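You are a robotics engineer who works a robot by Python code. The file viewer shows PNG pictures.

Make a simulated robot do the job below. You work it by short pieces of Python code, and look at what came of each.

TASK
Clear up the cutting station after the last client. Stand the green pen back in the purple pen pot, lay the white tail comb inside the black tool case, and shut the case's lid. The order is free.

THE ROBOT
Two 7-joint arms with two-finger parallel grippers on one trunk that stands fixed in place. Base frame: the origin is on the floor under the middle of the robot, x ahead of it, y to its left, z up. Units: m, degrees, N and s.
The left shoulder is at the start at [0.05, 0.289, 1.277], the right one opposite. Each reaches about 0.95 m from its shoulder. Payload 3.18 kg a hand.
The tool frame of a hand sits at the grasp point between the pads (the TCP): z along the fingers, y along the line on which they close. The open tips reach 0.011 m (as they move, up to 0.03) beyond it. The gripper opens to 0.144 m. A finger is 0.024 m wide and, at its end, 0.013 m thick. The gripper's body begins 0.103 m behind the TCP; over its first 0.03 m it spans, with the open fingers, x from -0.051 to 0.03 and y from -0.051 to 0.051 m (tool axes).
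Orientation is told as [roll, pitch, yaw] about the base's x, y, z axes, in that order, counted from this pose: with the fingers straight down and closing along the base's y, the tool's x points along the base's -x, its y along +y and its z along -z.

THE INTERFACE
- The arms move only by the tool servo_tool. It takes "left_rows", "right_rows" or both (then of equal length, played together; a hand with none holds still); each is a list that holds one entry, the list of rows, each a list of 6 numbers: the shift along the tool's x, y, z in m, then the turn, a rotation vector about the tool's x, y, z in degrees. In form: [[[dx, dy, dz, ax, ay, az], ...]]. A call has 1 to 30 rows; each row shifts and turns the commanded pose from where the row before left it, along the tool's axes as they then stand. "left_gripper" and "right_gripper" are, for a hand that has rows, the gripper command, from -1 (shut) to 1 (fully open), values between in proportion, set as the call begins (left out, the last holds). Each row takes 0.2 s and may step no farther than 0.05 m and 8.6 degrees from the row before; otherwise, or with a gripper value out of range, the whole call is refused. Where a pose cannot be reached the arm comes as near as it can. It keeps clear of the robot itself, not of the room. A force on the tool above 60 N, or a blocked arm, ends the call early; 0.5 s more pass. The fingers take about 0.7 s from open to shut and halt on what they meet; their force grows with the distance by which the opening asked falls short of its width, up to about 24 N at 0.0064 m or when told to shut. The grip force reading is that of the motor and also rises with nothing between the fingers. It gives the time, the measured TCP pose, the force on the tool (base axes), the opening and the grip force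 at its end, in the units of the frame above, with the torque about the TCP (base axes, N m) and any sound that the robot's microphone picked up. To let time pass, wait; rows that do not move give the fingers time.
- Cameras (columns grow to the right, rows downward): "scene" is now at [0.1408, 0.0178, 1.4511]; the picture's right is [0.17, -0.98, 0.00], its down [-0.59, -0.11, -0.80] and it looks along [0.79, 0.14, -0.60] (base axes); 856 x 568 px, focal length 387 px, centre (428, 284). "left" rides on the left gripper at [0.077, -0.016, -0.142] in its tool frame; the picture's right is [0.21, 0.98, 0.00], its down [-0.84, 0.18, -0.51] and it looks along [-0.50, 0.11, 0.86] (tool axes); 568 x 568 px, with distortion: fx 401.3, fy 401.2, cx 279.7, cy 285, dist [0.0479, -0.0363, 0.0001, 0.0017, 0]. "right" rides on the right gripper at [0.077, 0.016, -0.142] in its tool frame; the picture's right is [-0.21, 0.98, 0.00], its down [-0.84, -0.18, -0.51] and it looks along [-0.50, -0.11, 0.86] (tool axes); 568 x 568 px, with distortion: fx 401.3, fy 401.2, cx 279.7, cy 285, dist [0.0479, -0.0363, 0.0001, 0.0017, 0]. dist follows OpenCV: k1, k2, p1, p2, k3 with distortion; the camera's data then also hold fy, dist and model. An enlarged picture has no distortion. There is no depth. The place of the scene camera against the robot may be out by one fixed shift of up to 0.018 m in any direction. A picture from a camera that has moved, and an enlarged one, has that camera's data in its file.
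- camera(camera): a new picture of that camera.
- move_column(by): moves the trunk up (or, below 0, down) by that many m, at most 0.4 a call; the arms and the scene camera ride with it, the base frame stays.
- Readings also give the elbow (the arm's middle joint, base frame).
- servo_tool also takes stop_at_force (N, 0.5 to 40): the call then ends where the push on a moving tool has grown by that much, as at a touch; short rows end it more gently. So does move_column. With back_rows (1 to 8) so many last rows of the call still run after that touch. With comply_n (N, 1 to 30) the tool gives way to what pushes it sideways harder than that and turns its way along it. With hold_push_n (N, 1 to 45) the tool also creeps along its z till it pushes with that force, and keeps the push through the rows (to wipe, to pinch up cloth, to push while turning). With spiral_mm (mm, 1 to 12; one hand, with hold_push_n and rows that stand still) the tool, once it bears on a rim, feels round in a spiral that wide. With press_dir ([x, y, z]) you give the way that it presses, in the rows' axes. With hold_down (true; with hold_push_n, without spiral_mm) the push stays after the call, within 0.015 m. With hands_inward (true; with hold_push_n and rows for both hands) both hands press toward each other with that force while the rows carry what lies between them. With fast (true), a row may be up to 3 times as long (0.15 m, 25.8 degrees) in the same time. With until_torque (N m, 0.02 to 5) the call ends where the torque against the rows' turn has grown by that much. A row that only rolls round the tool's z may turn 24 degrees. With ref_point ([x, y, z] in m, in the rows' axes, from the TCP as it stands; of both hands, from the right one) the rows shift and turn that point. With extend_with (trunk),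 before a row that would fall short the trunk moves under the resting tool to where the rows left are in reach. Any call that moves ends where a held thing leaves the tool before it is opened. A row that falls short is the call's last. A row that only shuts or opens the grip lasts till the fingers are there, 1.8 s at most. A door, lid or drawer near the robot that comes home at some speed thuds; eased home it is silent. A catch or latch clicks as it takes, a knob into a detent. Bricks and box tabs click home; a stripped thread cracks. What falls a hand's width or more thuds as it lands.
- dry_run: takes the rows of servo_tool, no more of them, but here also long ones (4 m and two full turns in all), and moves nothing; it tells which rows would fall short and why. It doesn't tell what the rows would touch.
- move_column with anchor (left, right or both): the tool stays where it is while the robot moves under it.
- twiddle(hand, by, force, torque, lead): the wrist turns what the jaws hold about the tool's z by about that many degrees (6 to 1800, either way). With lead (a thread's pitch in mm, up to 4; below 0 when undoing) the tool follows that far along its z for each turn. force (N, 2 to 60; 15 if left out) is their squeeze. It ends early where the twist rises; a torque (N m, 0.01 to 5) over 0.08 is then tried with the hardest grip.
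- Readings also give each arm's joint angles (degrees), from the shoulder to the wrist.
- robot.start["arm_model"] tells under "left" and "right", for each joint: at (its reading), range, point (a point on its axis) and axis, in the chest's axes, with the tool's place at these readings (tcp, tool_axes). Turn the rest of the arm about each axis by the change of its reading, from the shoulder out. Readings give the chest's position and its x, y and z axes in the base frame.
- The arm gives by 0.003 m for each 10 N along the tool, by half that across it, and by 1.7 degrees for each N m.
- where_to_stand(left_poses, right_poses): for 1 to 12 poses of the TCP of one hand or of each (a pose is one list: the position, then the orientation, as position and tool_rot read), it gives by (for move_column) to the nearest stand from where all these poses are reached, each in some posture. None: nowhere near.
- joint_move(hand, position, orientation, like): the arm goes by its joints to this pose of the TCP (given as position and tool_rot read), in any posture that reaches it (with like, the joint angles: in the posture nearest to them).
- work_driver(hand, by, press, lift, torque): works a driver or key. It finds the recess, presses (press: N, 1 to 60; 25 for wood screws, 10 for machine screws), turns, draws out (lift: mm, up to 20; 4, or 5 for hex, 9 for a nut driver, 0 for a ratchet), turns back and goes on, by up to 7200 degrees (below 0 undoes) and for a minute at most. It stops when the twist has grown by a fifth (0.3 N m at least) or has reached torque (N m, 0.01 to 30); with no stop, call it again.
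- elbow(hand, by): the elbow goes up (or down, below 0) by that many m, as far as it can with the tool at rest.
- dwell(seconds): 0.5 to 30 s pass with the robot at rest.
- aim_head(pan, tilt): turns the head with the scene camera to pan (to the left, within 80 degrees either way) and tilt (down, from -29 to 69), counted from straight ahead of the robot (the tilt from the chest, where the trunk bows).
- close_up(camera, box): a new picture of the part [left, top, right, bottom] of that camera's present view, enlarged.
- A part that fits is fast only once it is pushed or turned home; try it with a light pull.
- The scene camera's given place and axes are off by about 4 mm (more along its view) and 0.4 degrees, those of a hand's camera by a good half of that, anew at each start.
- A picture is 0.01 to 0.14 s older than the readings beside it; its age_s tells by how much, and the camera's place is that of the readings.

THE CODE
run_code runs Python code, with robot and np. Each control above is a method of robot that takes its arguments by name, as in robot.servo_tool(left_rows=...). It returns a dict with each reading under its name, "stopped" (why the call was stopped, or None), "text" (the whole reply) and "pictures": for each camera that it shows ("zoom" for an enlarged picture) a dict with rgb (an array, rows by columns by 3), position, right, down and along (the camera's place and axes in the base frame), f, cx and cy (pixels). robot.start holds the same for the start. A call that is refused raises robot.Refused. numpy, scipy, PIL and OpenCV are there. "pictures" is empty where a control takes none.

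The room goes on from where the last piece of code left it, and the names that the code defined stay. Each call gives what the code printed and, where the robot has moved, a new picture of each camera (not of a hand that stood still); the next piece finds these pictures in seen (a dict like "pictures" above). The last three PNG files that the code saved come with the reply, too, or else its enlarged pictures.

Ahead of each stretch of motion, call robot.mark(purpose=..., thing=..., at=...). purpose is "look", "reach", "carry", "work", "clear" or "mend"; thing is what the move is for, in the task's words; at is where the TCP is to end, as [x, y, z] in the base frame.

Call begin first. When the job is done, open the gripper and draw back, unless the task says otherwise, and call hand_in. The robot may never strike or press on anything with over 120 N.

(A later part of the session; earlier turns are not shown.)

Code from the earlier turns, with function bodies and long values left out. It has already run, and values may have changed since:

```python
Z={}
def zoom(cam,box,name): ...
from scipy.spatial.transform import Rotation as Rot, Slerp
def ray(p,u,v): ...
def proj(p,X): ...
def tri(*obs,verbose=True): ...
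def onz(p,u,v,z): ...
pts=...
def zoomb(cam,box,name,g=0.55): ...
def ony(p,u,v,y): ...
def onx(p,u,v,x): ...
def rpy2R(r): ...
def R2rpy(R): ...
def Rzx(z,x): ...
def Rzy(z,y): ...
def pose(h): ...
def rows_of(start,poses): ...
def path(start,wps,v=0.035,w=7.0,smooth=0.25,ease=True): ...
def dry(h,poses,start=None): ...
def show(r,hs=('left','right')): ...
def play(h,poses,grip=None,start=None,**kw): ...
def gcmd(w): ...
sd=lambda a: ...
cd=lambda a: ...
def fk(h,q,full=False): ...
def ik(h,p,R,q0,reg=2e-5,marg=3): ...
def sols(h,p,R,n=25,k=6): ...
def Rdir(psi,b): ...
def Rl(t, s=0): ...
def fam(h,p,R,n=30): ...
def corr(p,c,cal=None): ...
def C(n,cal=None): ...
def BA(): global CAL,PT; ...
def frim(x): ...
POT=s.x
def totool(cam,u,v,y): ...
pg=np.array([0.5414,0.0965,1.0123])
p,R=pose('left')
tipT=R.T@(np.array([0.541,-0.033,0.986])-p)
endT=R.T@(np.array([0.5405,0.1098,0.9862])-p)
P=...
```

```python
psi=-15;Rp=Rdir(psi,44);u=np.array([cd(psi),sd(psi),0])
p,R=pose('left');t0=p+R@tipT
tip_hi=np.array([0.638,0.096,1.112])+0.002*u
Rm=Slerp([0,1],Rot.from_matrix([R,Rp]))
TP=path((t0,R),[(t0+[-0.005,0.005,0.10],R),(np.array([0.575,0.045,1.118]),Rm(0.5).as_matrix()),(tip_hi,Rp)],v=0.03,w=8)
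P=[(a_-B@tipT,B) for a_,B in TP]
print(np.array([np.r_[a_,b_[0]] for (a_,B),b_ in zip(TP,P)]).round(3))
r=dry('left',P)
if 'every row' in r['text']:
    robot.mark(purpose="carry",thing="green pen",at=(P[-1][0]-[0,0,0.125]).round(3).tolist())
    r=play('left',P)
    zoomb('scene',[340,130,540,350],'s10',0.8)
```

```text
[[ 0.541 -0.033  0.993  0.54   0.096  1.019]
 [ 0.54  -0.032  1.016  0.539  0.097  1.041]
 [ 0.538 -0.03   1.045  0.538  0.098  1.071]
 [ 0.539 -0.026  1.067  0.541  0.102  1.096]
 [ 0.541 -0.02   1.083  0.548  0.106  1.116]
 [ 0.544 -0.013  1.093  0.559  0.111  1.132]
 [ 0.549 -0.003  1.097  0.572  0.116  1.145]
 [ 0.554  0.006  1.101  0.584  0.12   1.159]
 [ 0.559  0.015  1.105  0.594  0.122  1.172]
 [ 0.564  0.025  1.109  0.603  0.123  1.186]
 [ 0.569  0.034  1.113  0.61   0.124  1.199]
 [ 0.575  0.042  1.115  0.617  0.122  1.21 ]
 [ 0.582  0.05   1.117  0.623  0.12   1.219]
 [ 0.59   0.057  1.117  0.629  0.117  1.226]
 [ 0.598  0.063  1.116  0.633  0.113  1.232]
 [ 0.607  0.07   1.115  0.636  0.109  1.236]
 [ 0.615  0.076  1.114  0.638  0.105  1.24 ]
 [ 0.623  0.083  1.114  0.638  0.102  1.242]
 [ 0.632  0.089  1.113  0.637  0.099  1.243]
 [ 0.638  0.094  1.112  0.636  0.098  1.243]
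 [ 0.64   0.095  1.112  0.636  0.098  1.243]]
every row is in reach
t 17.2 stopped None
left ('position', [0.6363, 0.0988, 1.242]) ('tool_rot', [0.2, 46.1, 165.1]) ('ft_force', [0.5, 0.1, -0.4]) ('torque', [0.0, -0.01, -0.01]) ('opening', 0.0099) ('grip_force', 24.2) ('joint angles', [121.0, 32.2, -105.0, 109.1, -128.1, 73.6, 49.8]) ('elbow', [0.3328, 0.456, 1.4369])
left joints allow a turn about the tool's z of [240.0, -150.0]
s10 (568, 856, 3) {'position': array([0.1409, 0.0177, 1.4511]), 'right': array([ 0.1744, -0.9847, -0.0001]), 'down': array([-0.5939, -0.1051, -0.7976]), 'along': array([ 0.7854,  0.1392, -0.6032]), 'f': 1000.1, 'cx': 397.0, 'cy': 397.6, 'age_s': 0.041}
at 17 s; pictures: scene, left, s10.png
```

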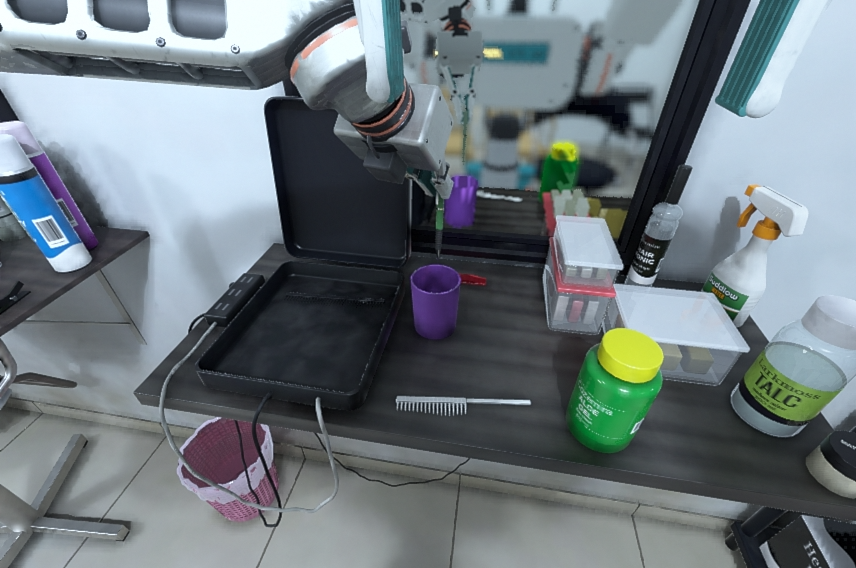

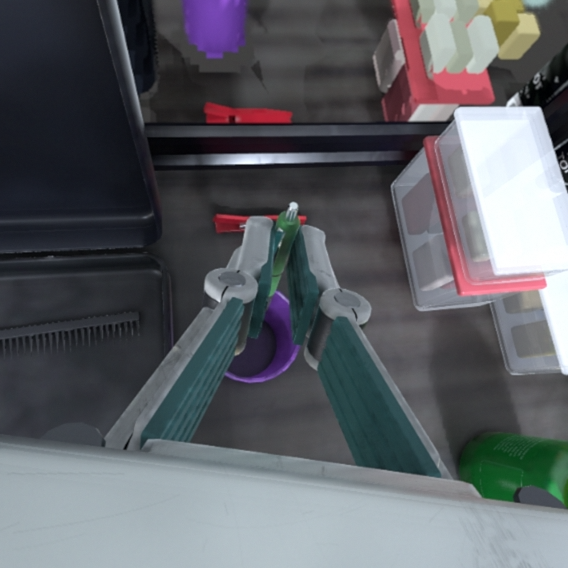

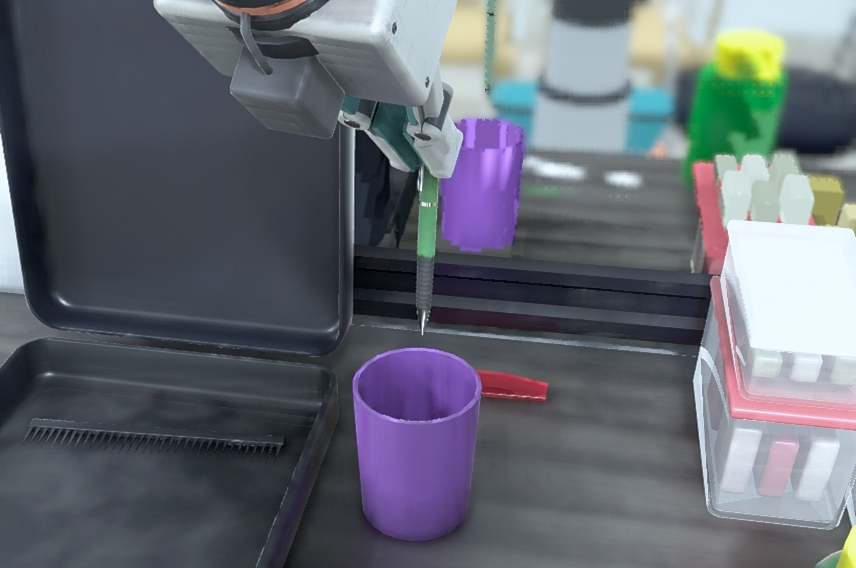

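```python
p,R=pose('left');print('tip pred',proj(C('s10'),p+R@tipT),p+R@tipT)
Z['l9f']=seen['left']
zoomb('left',[200,270,320,390],'l9',0.7);zoomb('left',[0,0,200,200],'l10',0.5);zoomb('left',[30,170,230,370],'l11',0.5)
print([proj(C('l9'),POT[:3]+POT[3]*np.array([cd(t),sd(t),0])).round(0) for t in range(0,360,45)])
```

```text
tip pred [417.23250947 339.98945199] [0.64083918 0.09640479 1.11136789]
l9 (568, 568, 3) {'position': array([0.5938, 0.1273, 1.3958]), 'right': array([-0.1141, -0.9818,  0.1519]), 'down': array([-0.964 ,  0.0725, -0.2558]), 'along': array([ 0.2401, -0.1756, -0.9548]), 'f': 1900.9, 'cx': 377.2, 'cy': 71.5, 'age_s': 0.038}
l10 (568, 568, 3) {'position': array([0.5938, 0.1273, 1.3958]), 'right': array([-0.1141, -0.9818,  0.1519]), 'down': array([-0.964 ,  0.0725, -0.2558]), 'along': array([ 0.2401, -0.1756, -0.9548]), 'f': 1147.2, 'cx': 793.6, 'cy': 807.5, 'age_s': 0.038}
l11 (568, 568, 3) {'position': array([0.5938, 0.1273, 1.3958]), 'right': array([-0.1141, -0.9818,  0.1519]), 'down': array([-0.964 ,  0.0725, -0.2558]), 'along': array([ 0.2401, -0.1756, -0.9548]), 'f': 1143.1, 'cx': 706.7, 'cy': 326.3, 'age_s': 0.038}
[array([222.,  45.]), array([ 63., 123.]), array([  4., 294.]), array([ 89., 460.]), array([269., 513.]), array([429., 423.]), array([475., 251.]), array([389.,  98.])]
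at 17 s; pictures: l9.png, l10.png, l11.png
```

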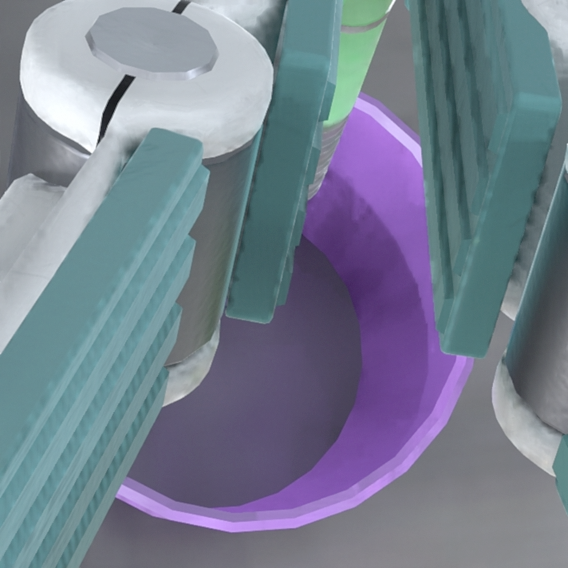

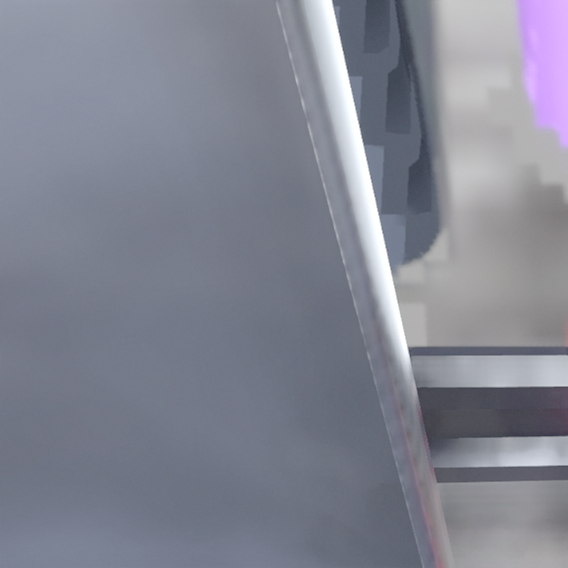

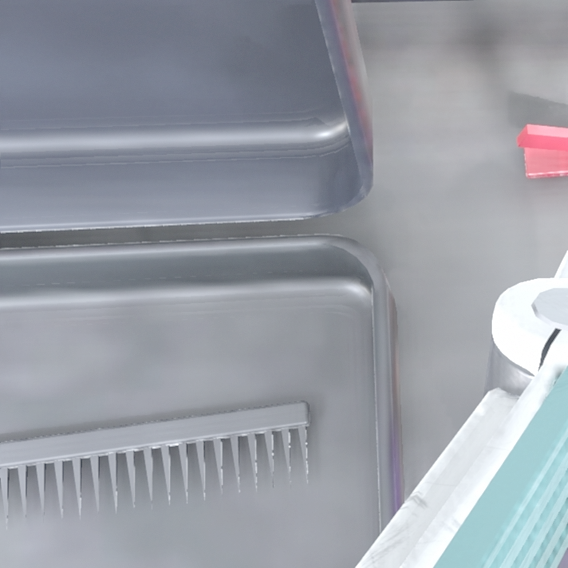

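```python
p,R=pose('left')
p1=np.array([0.639,0.097,1.000])-R@tipT
robot.mark(purpose="carry",thing="green pen",at=(p1-[0,0,0.016]).round(3).tolist())
r=play('left',path((p,R),[(p1,R)],v=0.025))
if not r['stopped'] and abs(r['left_ft_force'][2])<2.5:
    r=play('left',path((p1,R),[(p1-[0,0,0.016],R)],v=0.0027,ease=False),start=(p1,R),stop_at_force=2)
p,R=pose('left');print(p+R@tipT)
```

```text
t 19.0 stopped None
left ('position', [0.6349, 0.0996, 1.1303]) ('tool_rot', [0.4, 46.1, 165.2]) ('ft_force', [0.6, 0.2, -0.9]) ('torque', [0.0, 0.0, 0.0]) ('opening', 0.0099) ('grip_force', 24.3) ('joint angles', [111.7, 32.0, -111.1, 113.9, -143.2, 69.2, 62.7]) ('elbow', [0.3542, 0.4564, 1.3876])
left joints allow a turn about the tool's z of [270.0, -140.0]
t 20.7 stopped None
left ('position', [0.6344, 0.1005, 1.1174]) ('tool_rot', [0.4, 46.1, 165.2]) ('ft_force', [0.1, -0.1, 0.1]) ('torque', [-0.03, -0.01, 0.0]) ('opening', 0.0099) ('grip_force', 23.7) ('joint angles', [110.1, 32.0, -111.6, 114.0, -145.4, 68.8, 63.8]) ('elbow', [0.3586, 0.4557, 1.38])
left joints allow a turn about the tool's z of [270.0, -130.0]
[0.63885618 0.09779571 0.98677106]
at 21 s; pictures: scene, left
```

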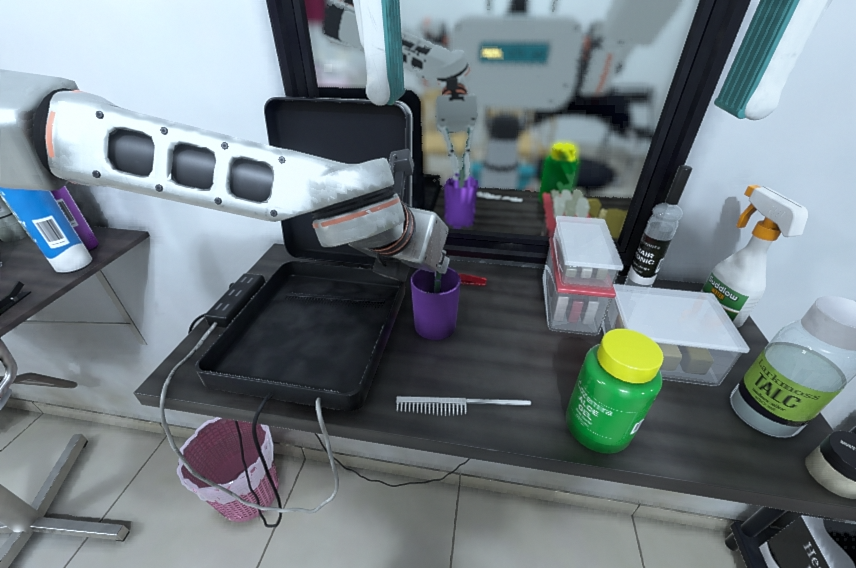

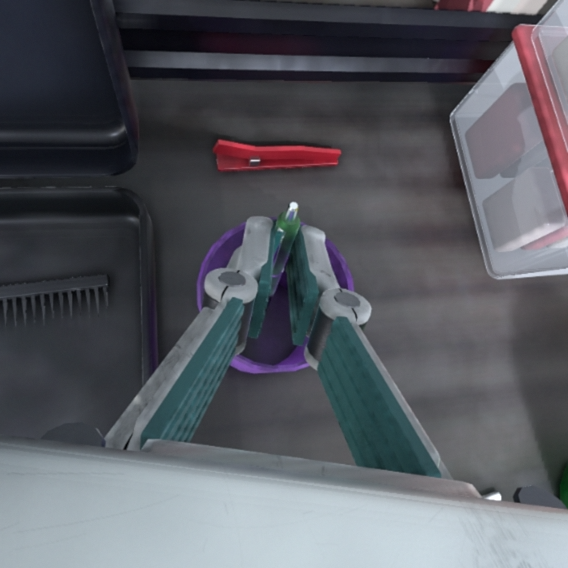

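```python
cA=onz(C('l5'),243,531,0.9845);cB=onz(C('l5'),216,356,0.9845);cE=onz(C('l5'),165,36,0.984);print(cA,cB,cE)
cd_=(cB-cA)/np.linalg.norm(cB-cA);print(cd_,np.degrees(np.arctan2(-cd_[0],cd_[1])))
cg=cB-0.017*cd_;Rc=Rzx([0,0,-1],cd_);hov=np.r_[cg[:2],1.045]
p,R=pose('left')
back=p-0.055*R[:,2]+[0,0,0.012]
P1=path((p,R),[(back,R)],v=0.03)
P2=path((back,R),[(np.array([0.52,0.06,1.13]),Slerp([0,1],Rot.from_matrix([R,Rc]))(0.65).as_matrix()),(hov,Rc)],v=0.03,w=8)
r=dry('left',P1+P2);print(len(P1),len(P2),hov)
if 'every row' in r['text']:
    robot.mark(purpose="clear",thing="green pen",at=back.round(3).tolist())
    r=play('left',[(p,R)],grip=gcmd(0.032))
    r=play('left',P1,start=(p,R))
    robot.mark(purpose="reach",thing="white tail comb",at=[round(cg[0],3),round(cg[1],3),1.011])
    r=play('left',P2,start=(back,R))
    zoomb('left',[150,60,430,340],'l12',0.7);zoomb('scene',[370,230,560,440],'s11',0.8)
```

```text
[ 0.49936546 -0.06124596  0.9845    ] [0.48689854 0.0265257  0.9845    ] [0.47211287 0.12704684 0.984     ]
[-0.14062656  0.99006271  0.        ] 8.084104296644005
every row is in reach
5 17 [0.4892892  0.00969463 1.045     ]
t 21.2 stopped None
left ('position', [0.6345, 0.1005, 1.1174]) ('tool_rot', [0.4, 46.1, 165.2]) ('ft_force', [0.3, 0.5, 0.1]) ('torque', [-0.03, 0.03, 0.0]) ('opening', 0.0318) ('grip_force', 0.1) ('joint angles', [110.1, 32.1, -111.6, 114.0, -145.4, 68.8, 63.8]) ('elbow', [0.3586, 0.4557, 1.38])
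left_mean force [-0.23, 0.01, -0.02]
right_mean force [0.09, -0.22, 0.33]
left joints allow a turn about the tool's z of [270.0, -130.0]
t 22.8 stopped None
left ('position', [0.5969, 0.1112, 1.1667]) ('tool_rot', [0.4, 46.2, 165.2]) ('ft_force', [0.1, -0.5, -0.5]) ('torque', [-0.02, -0.01, -0.01]) ('opening', 0.0318) ('grip_force', 0.1) ('joint angles', [117.4, 35.5, -110.0, 121.1, -140.1, 72.9, 62.2]) ('elbow', [0.3335, 0.4767, 1.4126])
left joints allow a turn about the tool's z of [270.0, -140.0]
t 26.6 stopped None
left ('position', [0.4907, 0.0095, 1.0416]) ('tool_rot', [-0.1, 0.2, -81.9]) ('ft_force', [0.9, -0.3, -0.2]) ('torque', [0.02, 0.0, -0.02]) ('opening', 0.0318) ('grip_force', 0.0) ('joint angles', [92.3, 12.3, -90.2, 94.1, -123.1, 109.8, 144.5]) ('elbow', [0.4149, 0.336, 1.2919])
left joints allow a turn about the tool's z of [320.0, -50.0]
l12 (568, 568, 3) {'position': array([0.4637, 0.0813, 1.1843]), 'right': array([ 0.9382,  0.3459, -0.0012]), 'down': array([ 0.2989, -0.8091,  0.506 ]), 'along': array([ 0.1741, -0.4751, -0.8626]), 'f': 819.2, 'cx': 263.8, 'cy': 454.9, 'age_s': 0.039}
s11 (568, 856, 3) {'position': array([0.1408, 0.018 , 1.4509]), 'right': array([ 0.1744, -0.9847,  0.0001]), 'down': array([-0.5939, -0.1053, -0.7976]), 'along': array([ 0.7854,  0.139 , -0.6032]), 'f': 1047.8, 'cx': 327.9, 'cy': 146.1, 'age_s': 0.042}
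at 27 s; pictures: scene, left, l12.png, s11.png
```

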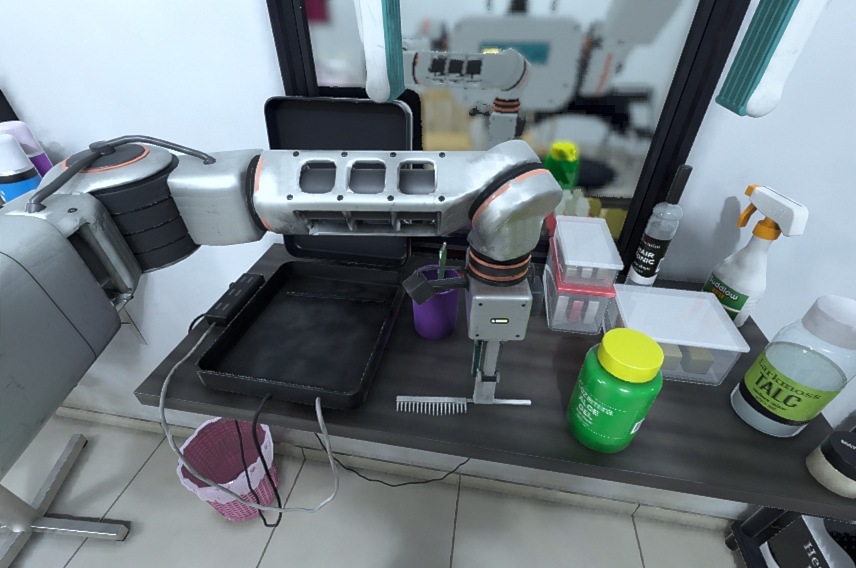

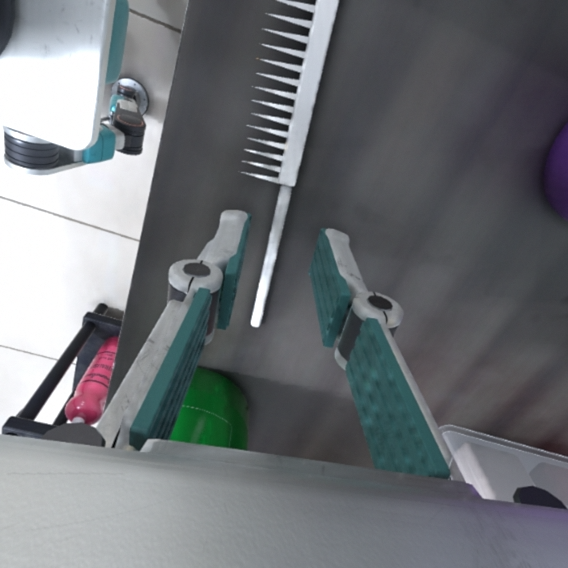

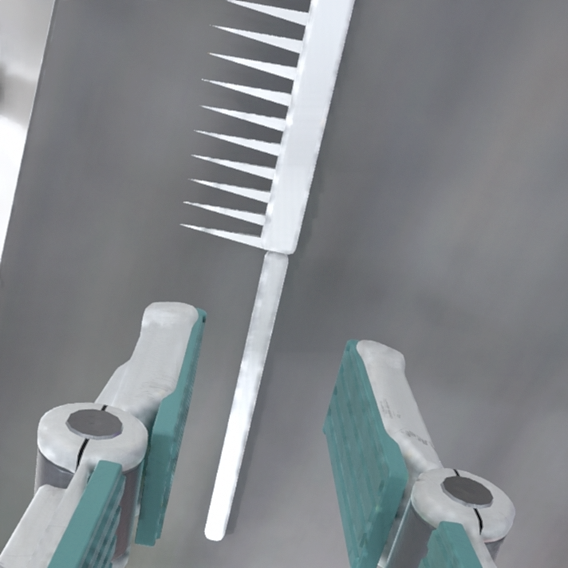

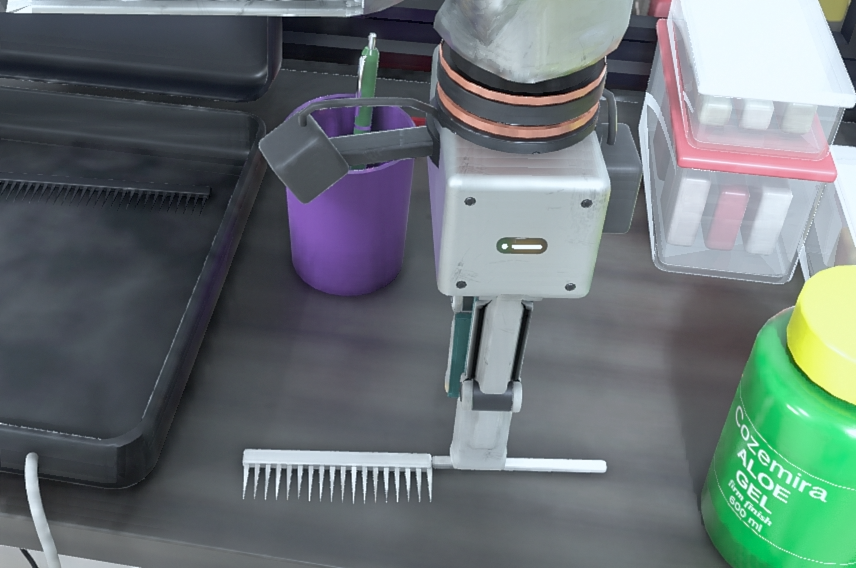

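```python
pts['tooth1'].append(('l12',180,224));pts['comb tail'].append(('l12',213,540))
BA()
p,R=pose('left')
for q in[(277,255),(213,538),(264,262),(288,262),(206,525),(225,528),(180,224)]:
    X=onz(C('l12'),*q,0.984);print(X.round(4),(R.T@(X-p)).round(4))
```

```text
[[-0.0005  0.0018  0.005  -0.0509 -0.1936  0.1169]
 [-0.0016  0.0002 -0.003   0.119   0.1058  0.0385]
 [-0.0018 -0.0035  0.0006  0.224  -0.1381 -0.3409]] cost 12.911455927911694
pen tip [ 0.5411 -0.0322  0.9841] [0.0012 0.001  0.001 ]
pen end [0.5405 0.1104 0.9845] [0.0011 0.001  0.001 ]
comb tail [ 0.499  -0.064   0.9818] [0.0012 0.0009 0.0013]
tooth1 [0.4606 0.0247 0.981 ] [0.001  0.0008 0.0011]
toothN [0.4477 0.1189 0.9799] [0.001  0.0009 0.0009]
bcombR [0.676  0.1975 0.9889] [0.0022 0.0014 0.0025]
bcombL [0.6635 0.3867 0.9889] [0.0026 0.0019 0.0034]
whitecable [0.4362 0.2234 1.006 ] [0.0012 0.001  0.002 ]
blackcable [0.4361 0.2949 1.0017] [0.0013 0.0013 0.0026]
tablecornerBL [0.8426 0.5083 0.9806] [0.0047 0.0029 0.0049]
tablecornerFL [0.4172 0.5061 0.9806] [0.0018 0.0019 0.0039]
[0.4859 0.0266 0.984 ] [ 0.0174 -0.0022  0.0577]
[ 0.4985 -0.0619  0.984 ] [-0.072  -0.0022  0.0574]
[0.4835 0.0238 0.984 ] [ 0.015  -0.005   0.0577]
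[0.4891 0.0259 0.984 ] [0.0163 0.0009 0.0577]
[ 0.495  -0.0581  0.984 ] [-0.0677 -0.0051  0.0574]
[ 0.5008 -0.0571  0.984 ] [-0.0676  0.0007  0.0574]
[0.4608 0.0256 0.984 ] [ 0.02   -0.0273  0.0577]
at 27 s; pictures: none, as the robot has not moved
```

```python
p,R=pose('left')
tg=np.array([0.4885,0.0085,1.0055])
robot.mark(purpose="reach",thing="white tail comb",at=[0.4885,0.0085,1.009])
r=play('left',path((p,R),[(tg,Rc)],v=0.004,ease=False),stop_at_force=2.5)
```

```text
t 29.3 stopped stopped in row 10 (left hand): the force on the tool changed by as much as was asked; the commanded pose now lies on the row's line, as far along as the tool got
left ('position', [0.4876, 0.0077, 1.0093]) ('tool_rot', [-0.1, 0.1, -81.9]) ('ft_force', [-1.1, 0.3, 0.4]) ('torque', [0.01, 0.01, 0.01]) ('opening', 0.0318) ('grip_force', 0.2) ('joint angles', [89.2, 12.3, -91.6, 94.5, -125.0, 107.3, 146.0]) ('elbow', [0.4115, 0.3362, 1.2698])
left joints allow a turn about the tool's z of [320.0, -50.0]
stopped in row 10 (left hand) the force on the tool changed by as much as was asked; the commanded pose now lies on the row's line, as far along as the tool got
at 29 s; pictures: scene, left
```

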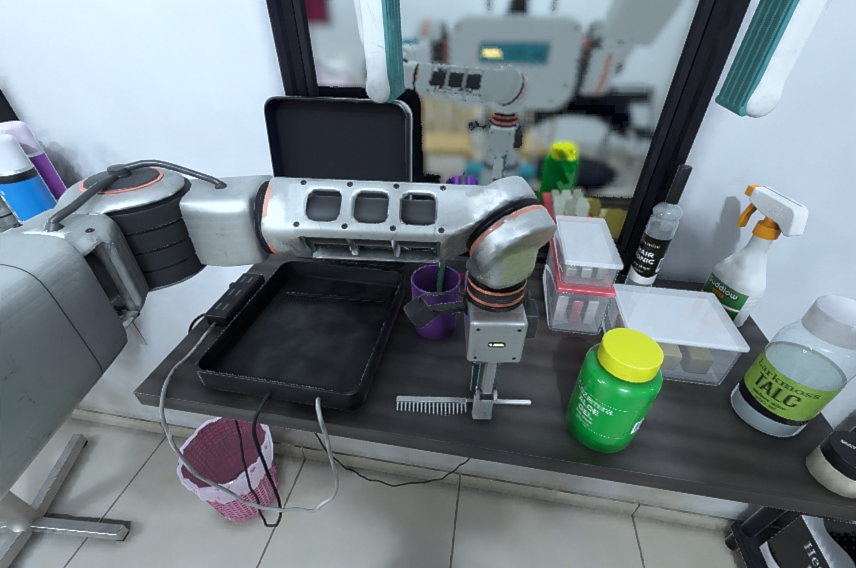

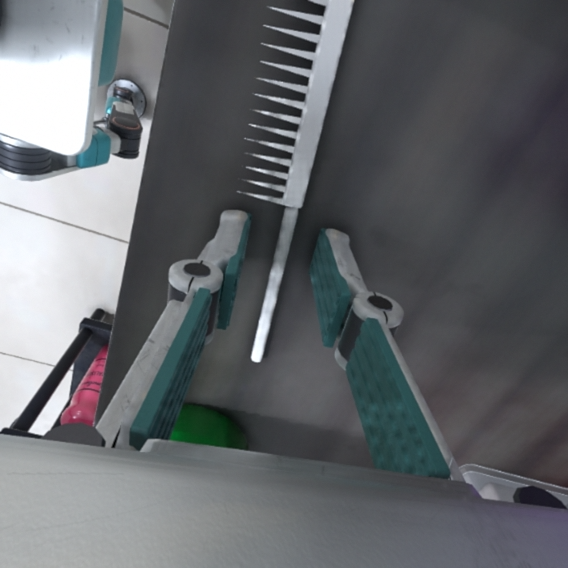

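```python
p,R=pose('left')
r=play('left',[(p+[0,0,0.0008],R)]*4,grip=-1)
zoomb('left',[200,150,380,330],'l13',0.7);zoomb('scene',[390,350,550,450],'s12',0.8)
for z in (1.015,1.02):
    print(z,'l11',[onz(C('l11'),*q,z).round(3) for q in[(20,248),(280,235),(374,330),(378,500),(388,330),(392,500)]])
    print(' l4',[onz(C('l4'),*q,z).round(3) for q in[(160,120),(440,185),(46,150),(27,500),(503,250),(425,550)]],[onz(C('l3'),*q,z).round(3) for q in[(150,160),(430,210)]])
    print(' s',[onz(C('s2'),*q,z).round(3) for q in[(470,404),(220,364),(585,370),(668,160),(195,322),(375,113)]],[onz(C('s4'),*q,z).round(3) for q in[(650,263),(200,217)]])
```

```text
t 30.7 stopped None
left ('position', [0.488, 0.0083, 1.0106]) ('tool_rot', [-0.1, 0.2, -81.9]) ('ft_force', [0.0, -0.3, 0.4]) ('torque', [0.03, 0.02, -0.03]) ('opening', 0.0061) ('grip_force', 23.2) ('joint angles', [89.3, 12.3, -91.6, 94.5, -124.9, 107.4, 146.0]) ('elbow', [0.4128, 0.337, 1.271])
left_mean force [0.06, 0.28, -0.1]
right_mean force [0.02, -0.26, -0.11]
left joints allow a turn about the tool's z of [320.0, -50.0]
l13 (568, 568, 3) {'position': array([0.4618, 0.0814, 1.1549]), 'right': array([ 0.9387,  0.3448, -0.0009]), 'down': array([ 0.2979, -0.8098,  0.5055]), 'along': array([ 0.1736, -0.4748, -0.8628]), 'f': 1270.3, 'cx': 251.7, 'cy': 425.4, 'age_s': 0.027}
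s12 (568, 856, 3) {'position': array([0.1408, 0.0178, 1.4509]), 'right': array([ 0.1744, -0.9847,  0.    ]), 'down': array([-0.5939, -0.1052, -0.7976]), 'along': array([ 0.7854,  0.1391, -0.6031]), 'f': 2072.5, 'cx': 203.3, 'cy': -336.6, 'age_s': 0.03}
1.015 l11 [array([0.734, 0.281, 1.015]), array([0.733, 0.2  , 1.015]), array([0.698, 0.171, 1.015]), array([0.641, 0.172, 1.015]), array([0.697, 0.166, 1.015]), array([0.64 , 0.168, 1.015])]
 l4 [array([0.443, 0.226, 1.015]), array([0.445, 0.377, 1.015]), array([0.471, 0.168, 1.015]), array([0.694, 0.166, 1.015]), array([0.474, 0.419, 1.015]), array([0.678, 0.417, 1.015])] [array([0.731, 0.194, 1.015]), array([0.732, 0.386, 1.015])]
 s [array([0.443, 0.226, 1.015]), array([0.445, 0.385, 1.015]), array([0.478, 0.168, 1.015]), array([0.685, 0.166, 1.015]), array([0.472, 0.421, 1.015]), array([0.706, 0.42 , 1.015])] [array([0.735, 0.197, 1.015]), array([0.735, 0.393, 1.015])]
1.02 l11 [array([0.732, 0.279, 1.02 ]), array([0.731, 0.199, 1.02 ]), array([0.696, 0.17 , 1.02 ]), array([0.64 , 0.172, 1.02 ]), array([0.696, 0.166, 1.02 ]), array([0.64 , 0.167, 1.02 ])]
 l4 [array([0.441, 0.227, 1.02 ]), array([0.444, 0.377, 1.02 ]), array([0.469, 0.169, 1.02 ]), array([0.691, 0.167, 1.02 ]), array([0.472, 0.419, 1.02 ]), array([0.675, 0.416, 1.02 ])] [array([0.727, 0.195, 1.02 ]), array([0.728, 0.386, 1.02 ])]
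 s [array([0.44 , 0.223, 1.02 ]), array([0.441, 0.381, 1.02 ]), array([0.474, 0.166, 1.02 ]), array([0.679, 0.165, 1.02 ]), array([0.468, 0.416, 1.02 ]), array([0.699, 0.415, 1.02 ])] [array([0.728, 0.195, 1.02 ]), array([0.728, 0.389, 1.02 ])]
at 31 s; pictures: scene, left, l13.png, s12.png
```

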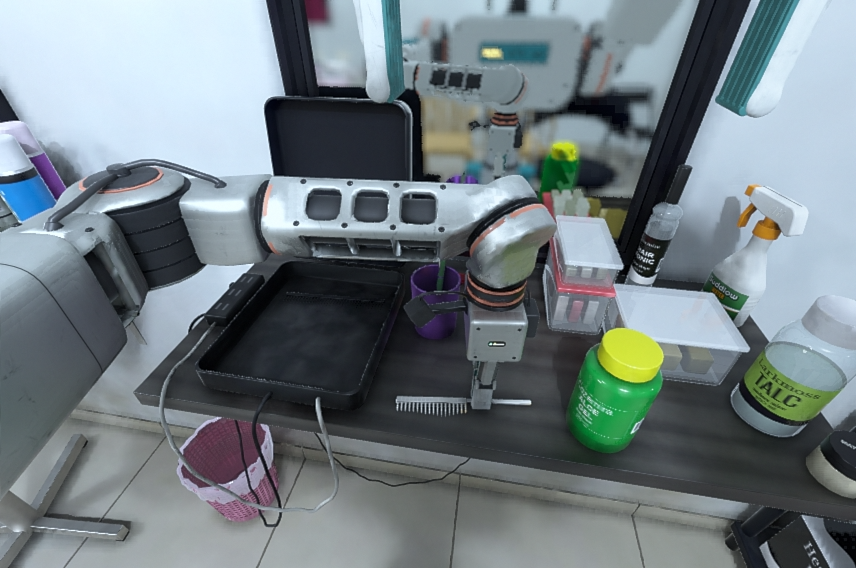

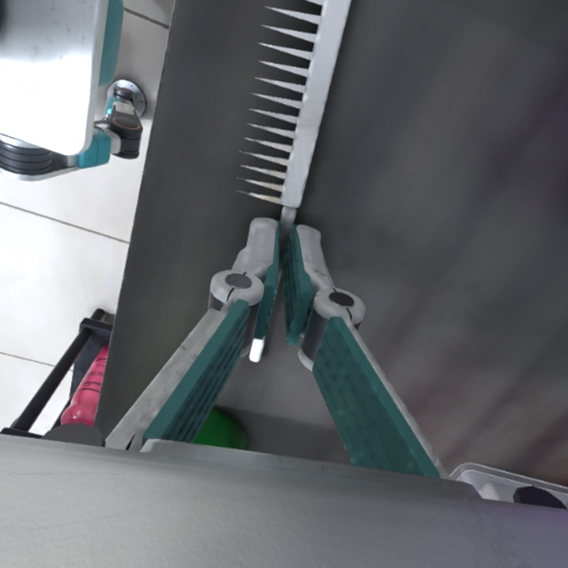

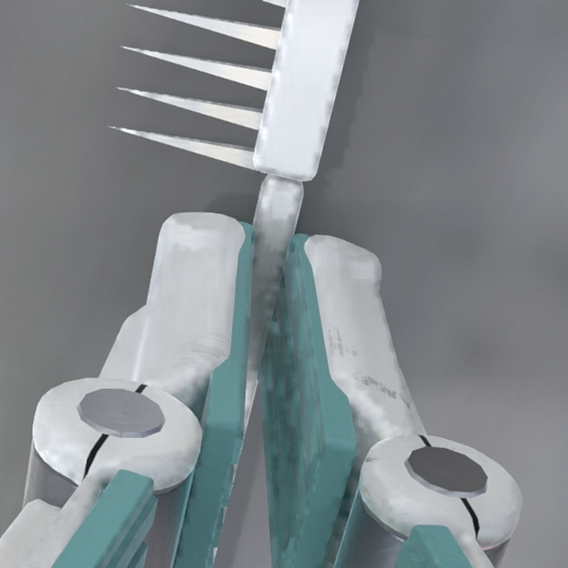

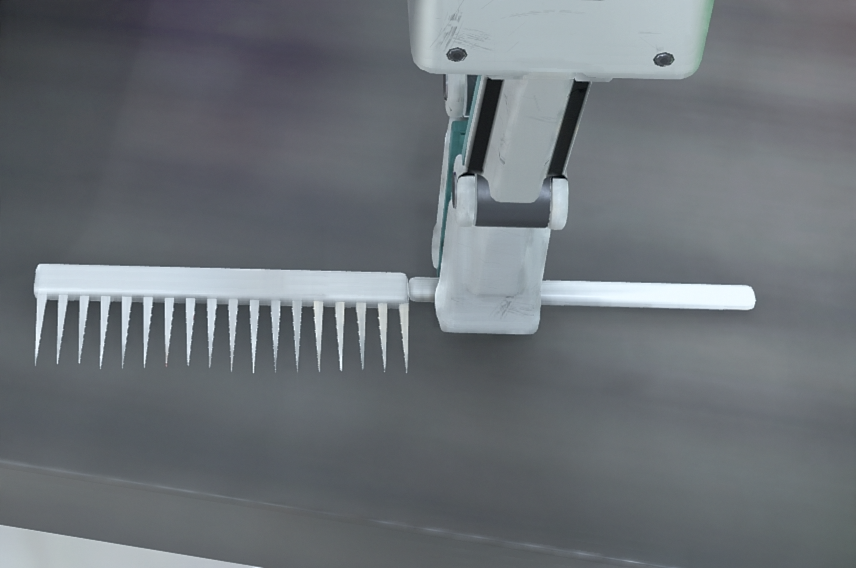

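```python
p,R=pose('left');Rk=Rzx([0,0,-1],[0,1,0])
robot.mark(purpose="carry",thing="white tail comb",at=[0.555,0.27,1.015])
P=path((p,R),[(p+[0,0.003,0.075],R),([0.55,0.268,1.085],Rk),([0.555,0.27,1.032],Rk)],v=0.028)
r=dry('left',P)
if 'every row' in r['text']:
    r=play('left',P)
    zoomb('scene',[180,250,430,420],'s13',0.6)
```

```text
every row is in reach
t 32.9 stopped stopped in row 9 (left hand): the held thing left the tool; the commanded pose is now the measured one
left ('position', [0.5136, 0.1179, 1.0859]) ('tool_rot', [0.2, -0.2, -85.2]) ('ft_force', [-0.1, 0.5, 0.7]) ('torque', [0.02, 0.02, 0.0]) ('opening', 0.0) ('grip_force', 18.9) ('joint angles', [97.8, 27.8, -90.5, 100.6, -119.3, 111.7, 131.3]) ('elbow', [0.3846, 0.4311, 1.3242])
left joints allow a turn about the tool's z of [310.0, -60.0]
stopped in row 9 (left hand) the held thing left the tool; the commanded pose is now the measured one
s13 (568, 856, 3) {'position': array([0.1409, 0.0171, 1.4509]), 'right': array([ 0.1744, -0.9847, -0.0006]), 'down': array([-0.5939, -0.1048, -0.7977]), 'along': array([ 0.7854,  0.1395, -0.6031]), 'f': 1294.3, 'cx': 839.0, 'cy': 113.6, 'age_s': 0.034}
at 33 s; pictures: scene, left, s13.png
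```

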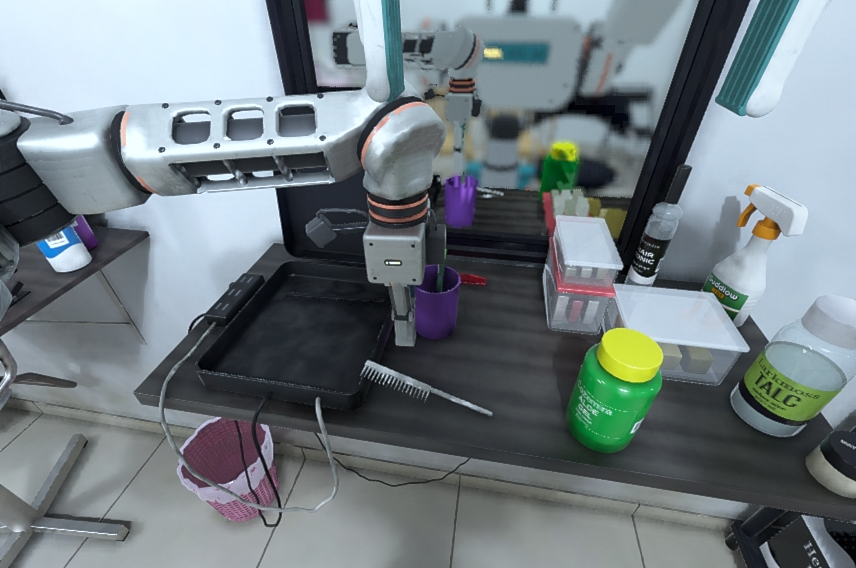

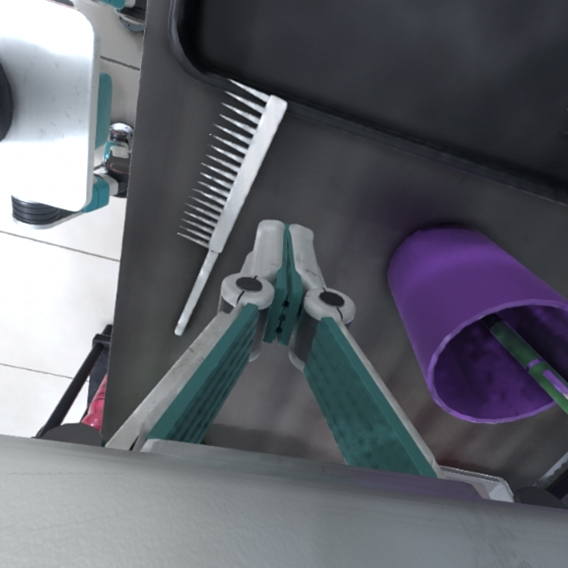

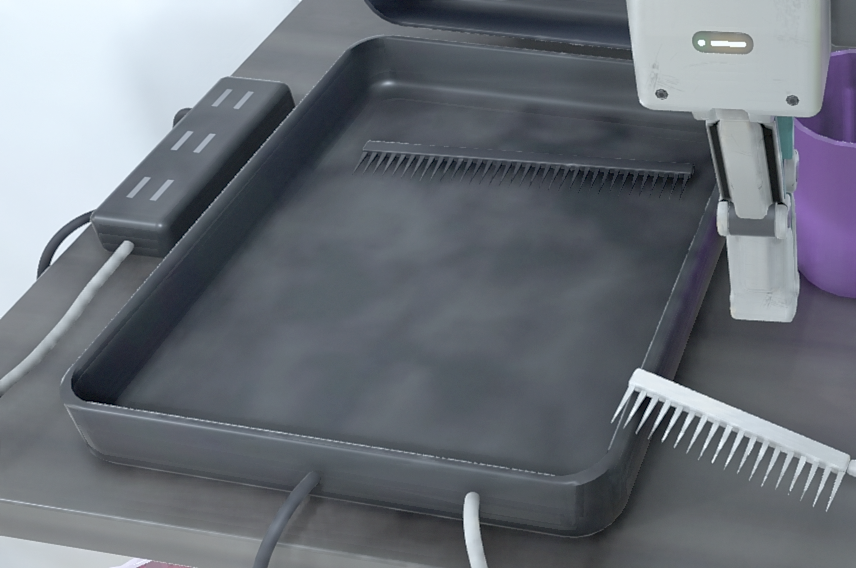

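```python
zoomb('left',[90,65,370,345],'l14',0.7);zoomb('scene',[345,335,505,435],'s14',0.8);zoomb('right',[270,130,450,310],'r4',0.8)
```

```text
l14 (568, 568, 3) {'position': array([0.4906, 0.1935, 1.228 ]), 'right': array([0.9572, 0.2897, 0.0036]), 'down': array([ 0.2471, -0.823 ,  0.5115]), 'along': array([ 0.1512, -0.4885, -0.8593]), 'f': 819.2, 'cx': 384.4, 'cy': 445.0, 'age_s': 0.031}
s14 (568, 856, 3) {'position': array([0.1409, 0.0171, 1.4509]), 'right': array([ 0.1744, -0.9847, -0.0006]), 'down': array([-0.5939, -0.1048, -0.7977]), 'along': array([ 0.7854,  0.1395, -0.6031]), 'f': 2072.5, 'cx': 444.1, 'cy': -256.3, 'age_s': 0.034}
r4 (568, 568, 3) {'position': array([0.2658, 0.0134, 1.5586]), 'right': array([0.2094, 0.9778, 0.0006]), 'down': array([ 0.8429, -0.1809,  0.5068]), 'along': array([ 0.4956, -0.1056, -0.862 ]), 'f': 1272.7, 'cx': 32.0, 'cy': 488.6, 'age_s': 0.044}
at 33 s; pictures: l14.png, s14.png, r4.png
```

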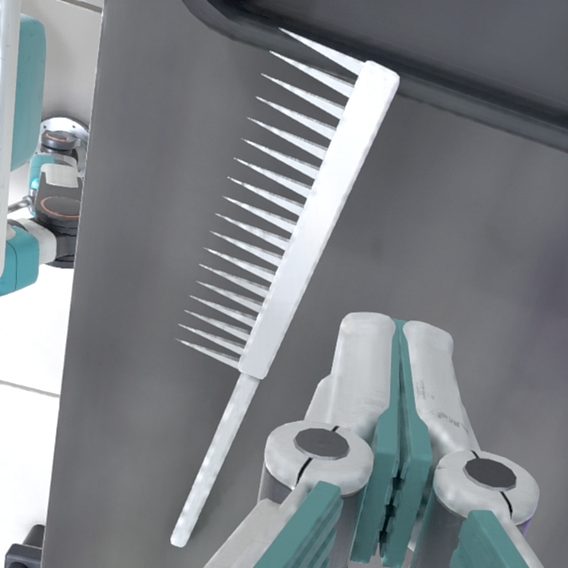

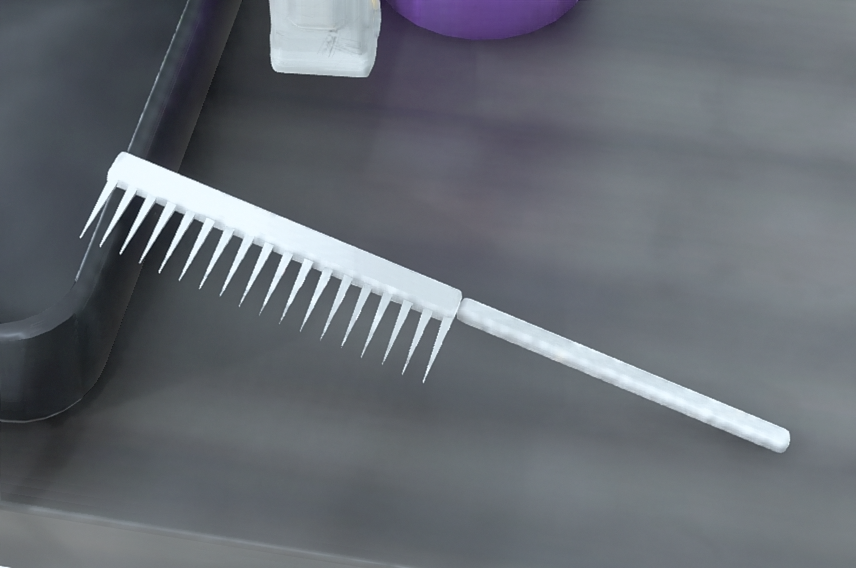

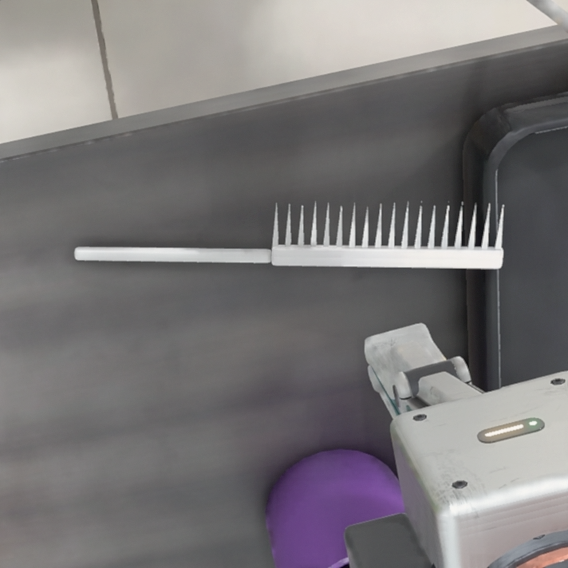

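```python
def T3(l,s,r): return tri((C('l14'),*l),(C('s14'),*s),(C('r4'),*r))
cT=T3((177,546),(789,442),(75,254));cJ=T3((250,375),(461,307),(272,256));cH=T3((383,66),(113,167),(503,258))
t1=T3((175,338),(423,383),(276,203));tN=T3((279,28),(80,238),(504,204))
cx=(cJ-cT)/np.linalg.norm(cJ-cT);print(cx,(tN-t1)/np.linalg.norm(tN-t1))
w=cJ-t1;w-=cx*(w@cx);print(w,np.linalg.norm(w),np.linalg.norm(cH-cT))
```

```text
[ 0.4698 -0.0123  0.981 ] [array([-0.3, -0. ,  0. ]), array([-0.5, -0.6, -0.3]), array([0.8, 0.7, 0.3])]
[0.482  0.0761 1.0003] [array([-0.1, -0.3,  0.2]), array([-0.6,  0. , -0.5]), array([0.7, 0.3, 0.3])]
[0.4958 0.1734 1.0202] [array([ 0.1, -0.7,  0.1]), array([-0.7,  0.3, -0.5]), array([0.6, 0.5, 0.4])]
[0.4577 0.0812 0.9996] [array([ 0.1, -0.4,  0.2]), array([-0.6, -0.4, -0.5]), array([0.5, 0.8, 0.3])]
[0.4707 0.1742 1.021 ] [array([ 0.1, -0.7,  0.1]), array([-0.6,  0.2, -0.4]), array([0.5, 0.5, 0.4])]
[0.134416   0.96814272 0.21126292] [0.13499945 0.96567601 0.22191214]
[ 0.02451206 -0.00362522  0.00101728] 0.02479955938318384 0.19157611480517173
at 33 s; pictures: none, as the robot has not moved
```

```python
zc=np.array([0,0,-1.]);zc-=cx*(zc@cx);Rc2=Rzx(zc,cx)
g2=cJ-0.0175*cx-0.0185*Rc2[:,2]
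robot.mark(purpose="mend",thing="white tail comb",at=g2.round(3).tolist())
P=path(pose('left'),[(g2-0.04*Rc2[:,2],Rc2),(g2,Rc2)],v=0.016)
r=dry('left',P);print(g2)
if 'every row' in r['text']:
    r=play('left',P,grip=gcmd(0.03))
    zoomb('left',[200,150,380,330],'l15',0.7);zoomb('scene',[345,335,505,435],'s15',0.8)
```

```text
every row is in reach
[0.47915381 0.05524075 1.01471324]
t 35.3 stopped None
left ('position', [0.4781, 0.0557, 1.014]) ('tool_rot', [0.0, 12.0, -97.9]) ('ft_force', [0.5, 0.2, 0.7]) ('torque', [0.01, 0.01, 0.06]) ('opening', 0.0297) ('grip_force', 0.0) ('joint angles', [96.4, 11.5, -100.0, 97.3, -124.6, 112.8, 130.1]) ('elbow', [0.4101, 0.3301, 1.3127])
left joints allow a turn about the tool's z of [310.0, -60.0]
l15 (568, 568, 3) {'position': array([0.4696, 0.1025, 1.17  ]), 'right': array([0.9969, 0.0658, 0.0434]), 'down': array([ 0.0485, -0.9461,  0.3201]), 'along': array([ 0.0621, -0.317 , -0.9464]), 'f': 1270.3, 'cx': 251.7, 'cy': 425.4, 'age_s': 0.039}
s15 (568, 856, 3) {'position': array([0.1408, 0.0178, 1.4509]), 'right': array([ 0.1744, -0.9847,  0.    ]), 'down': array([-0.5939, -0.1052, -0.7976]), 'along': array([ 0.7854,  0.1391, -0.6031]), 'f': 2072.5, 'cx': 444.1, 'cy': -256.3, 'age_s': 0.042}
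at 35 s; pictures: scene, left, l15.png, s15.png
```

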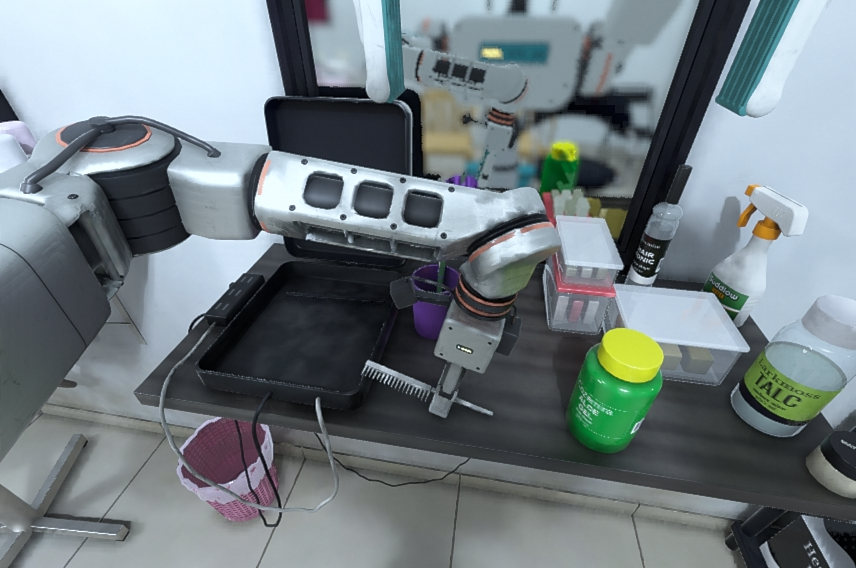

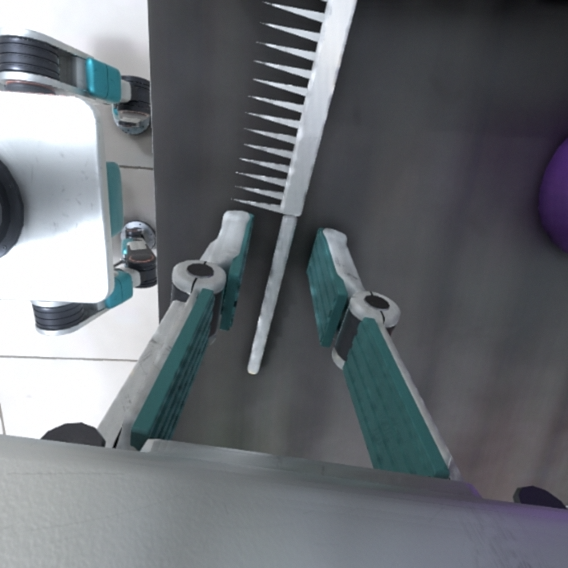

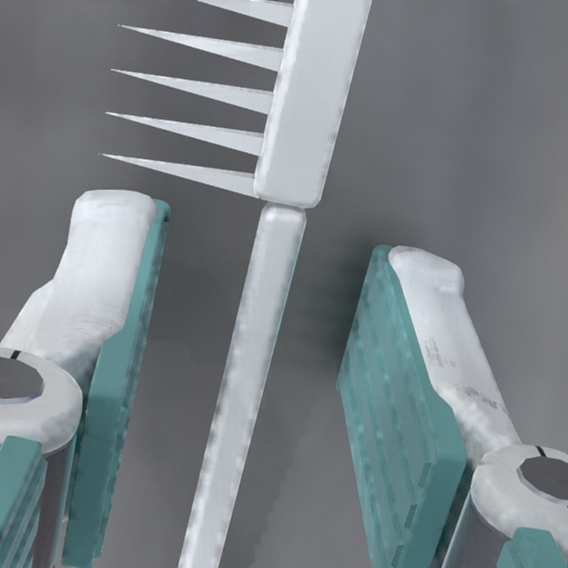

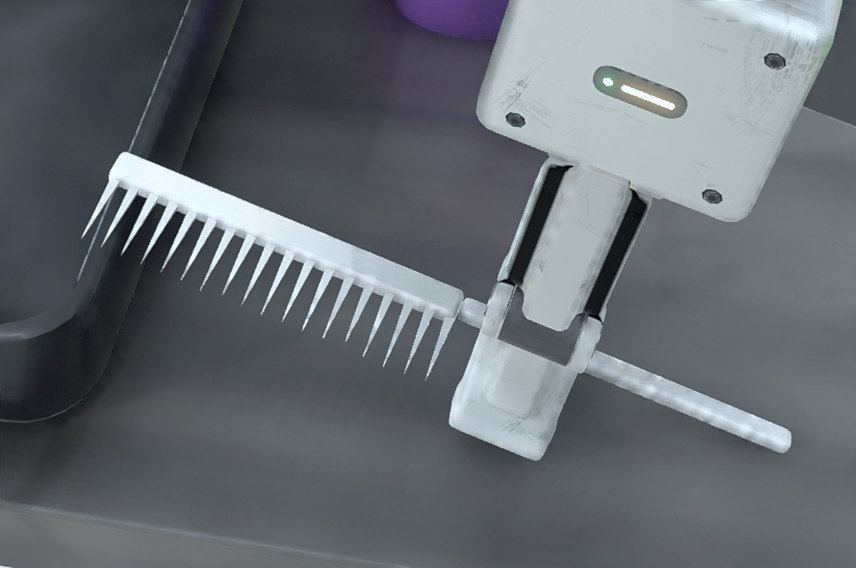

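```python
r=play('left',[pose('left')],grip=-1)
zoomb('left',[200,150,380,330],'l16',0.7);zoomb('scene',[345,335,505,435],'s16',0.8)
```

```text
t 36.1 stopped None
left ('position', [0.4779, 0.0558, 1.0139]) ('tool_rot', [0.0, 12.0, -97.9]) ('ft_force', [-0.5, 0.0, 0.9]) ('torque', [-0.01, -0.01, 0.0]) ('opening', 0.0059) ('grip_force', 22.5) ('joint angles', [96.3, 11.5, -100.0, 97.4, -124.6, 112.8, 130.2]) ('elbow', [0.4101, 0.3301, 1.3127])
left_mean force [0.04, -0.08, 0.03]
right_mean force [-0.37, 0.08, -0.07]
left joints allow a turn about the tool's z of [310.0, -60.0]
l16 (568, 568, 3) {'position': array([0.4694, 0.1026, 1.1699]), 'right': array([0.9969, 0.0658, 0.0436]), 'down': array([ 0.0485, -0.9461,  0.3203]), 'along': array([ 0.0622, -0.3173, -0.9463]), 'f': 1270.3, 'cx': 251.7, 'cy': 425.4, 'age_s': 0.041}
s16 (568, 856, 3) {'position': array([0.1408, 0.0178, 1.4509]), 'right': array([ 0.1744, -0.9847,  0.    ]), 'down': array([-0.5939, -0.1052, -0.7976]), 'along': array([ 0.7854,  0.1391, -0.6032]), 'f': 2072.5, 'cx': 444.1, 'cy': -256.3, 'age_s': 0.043}
at 36 s; pictures: scene, left, l16.png, s16.png
```

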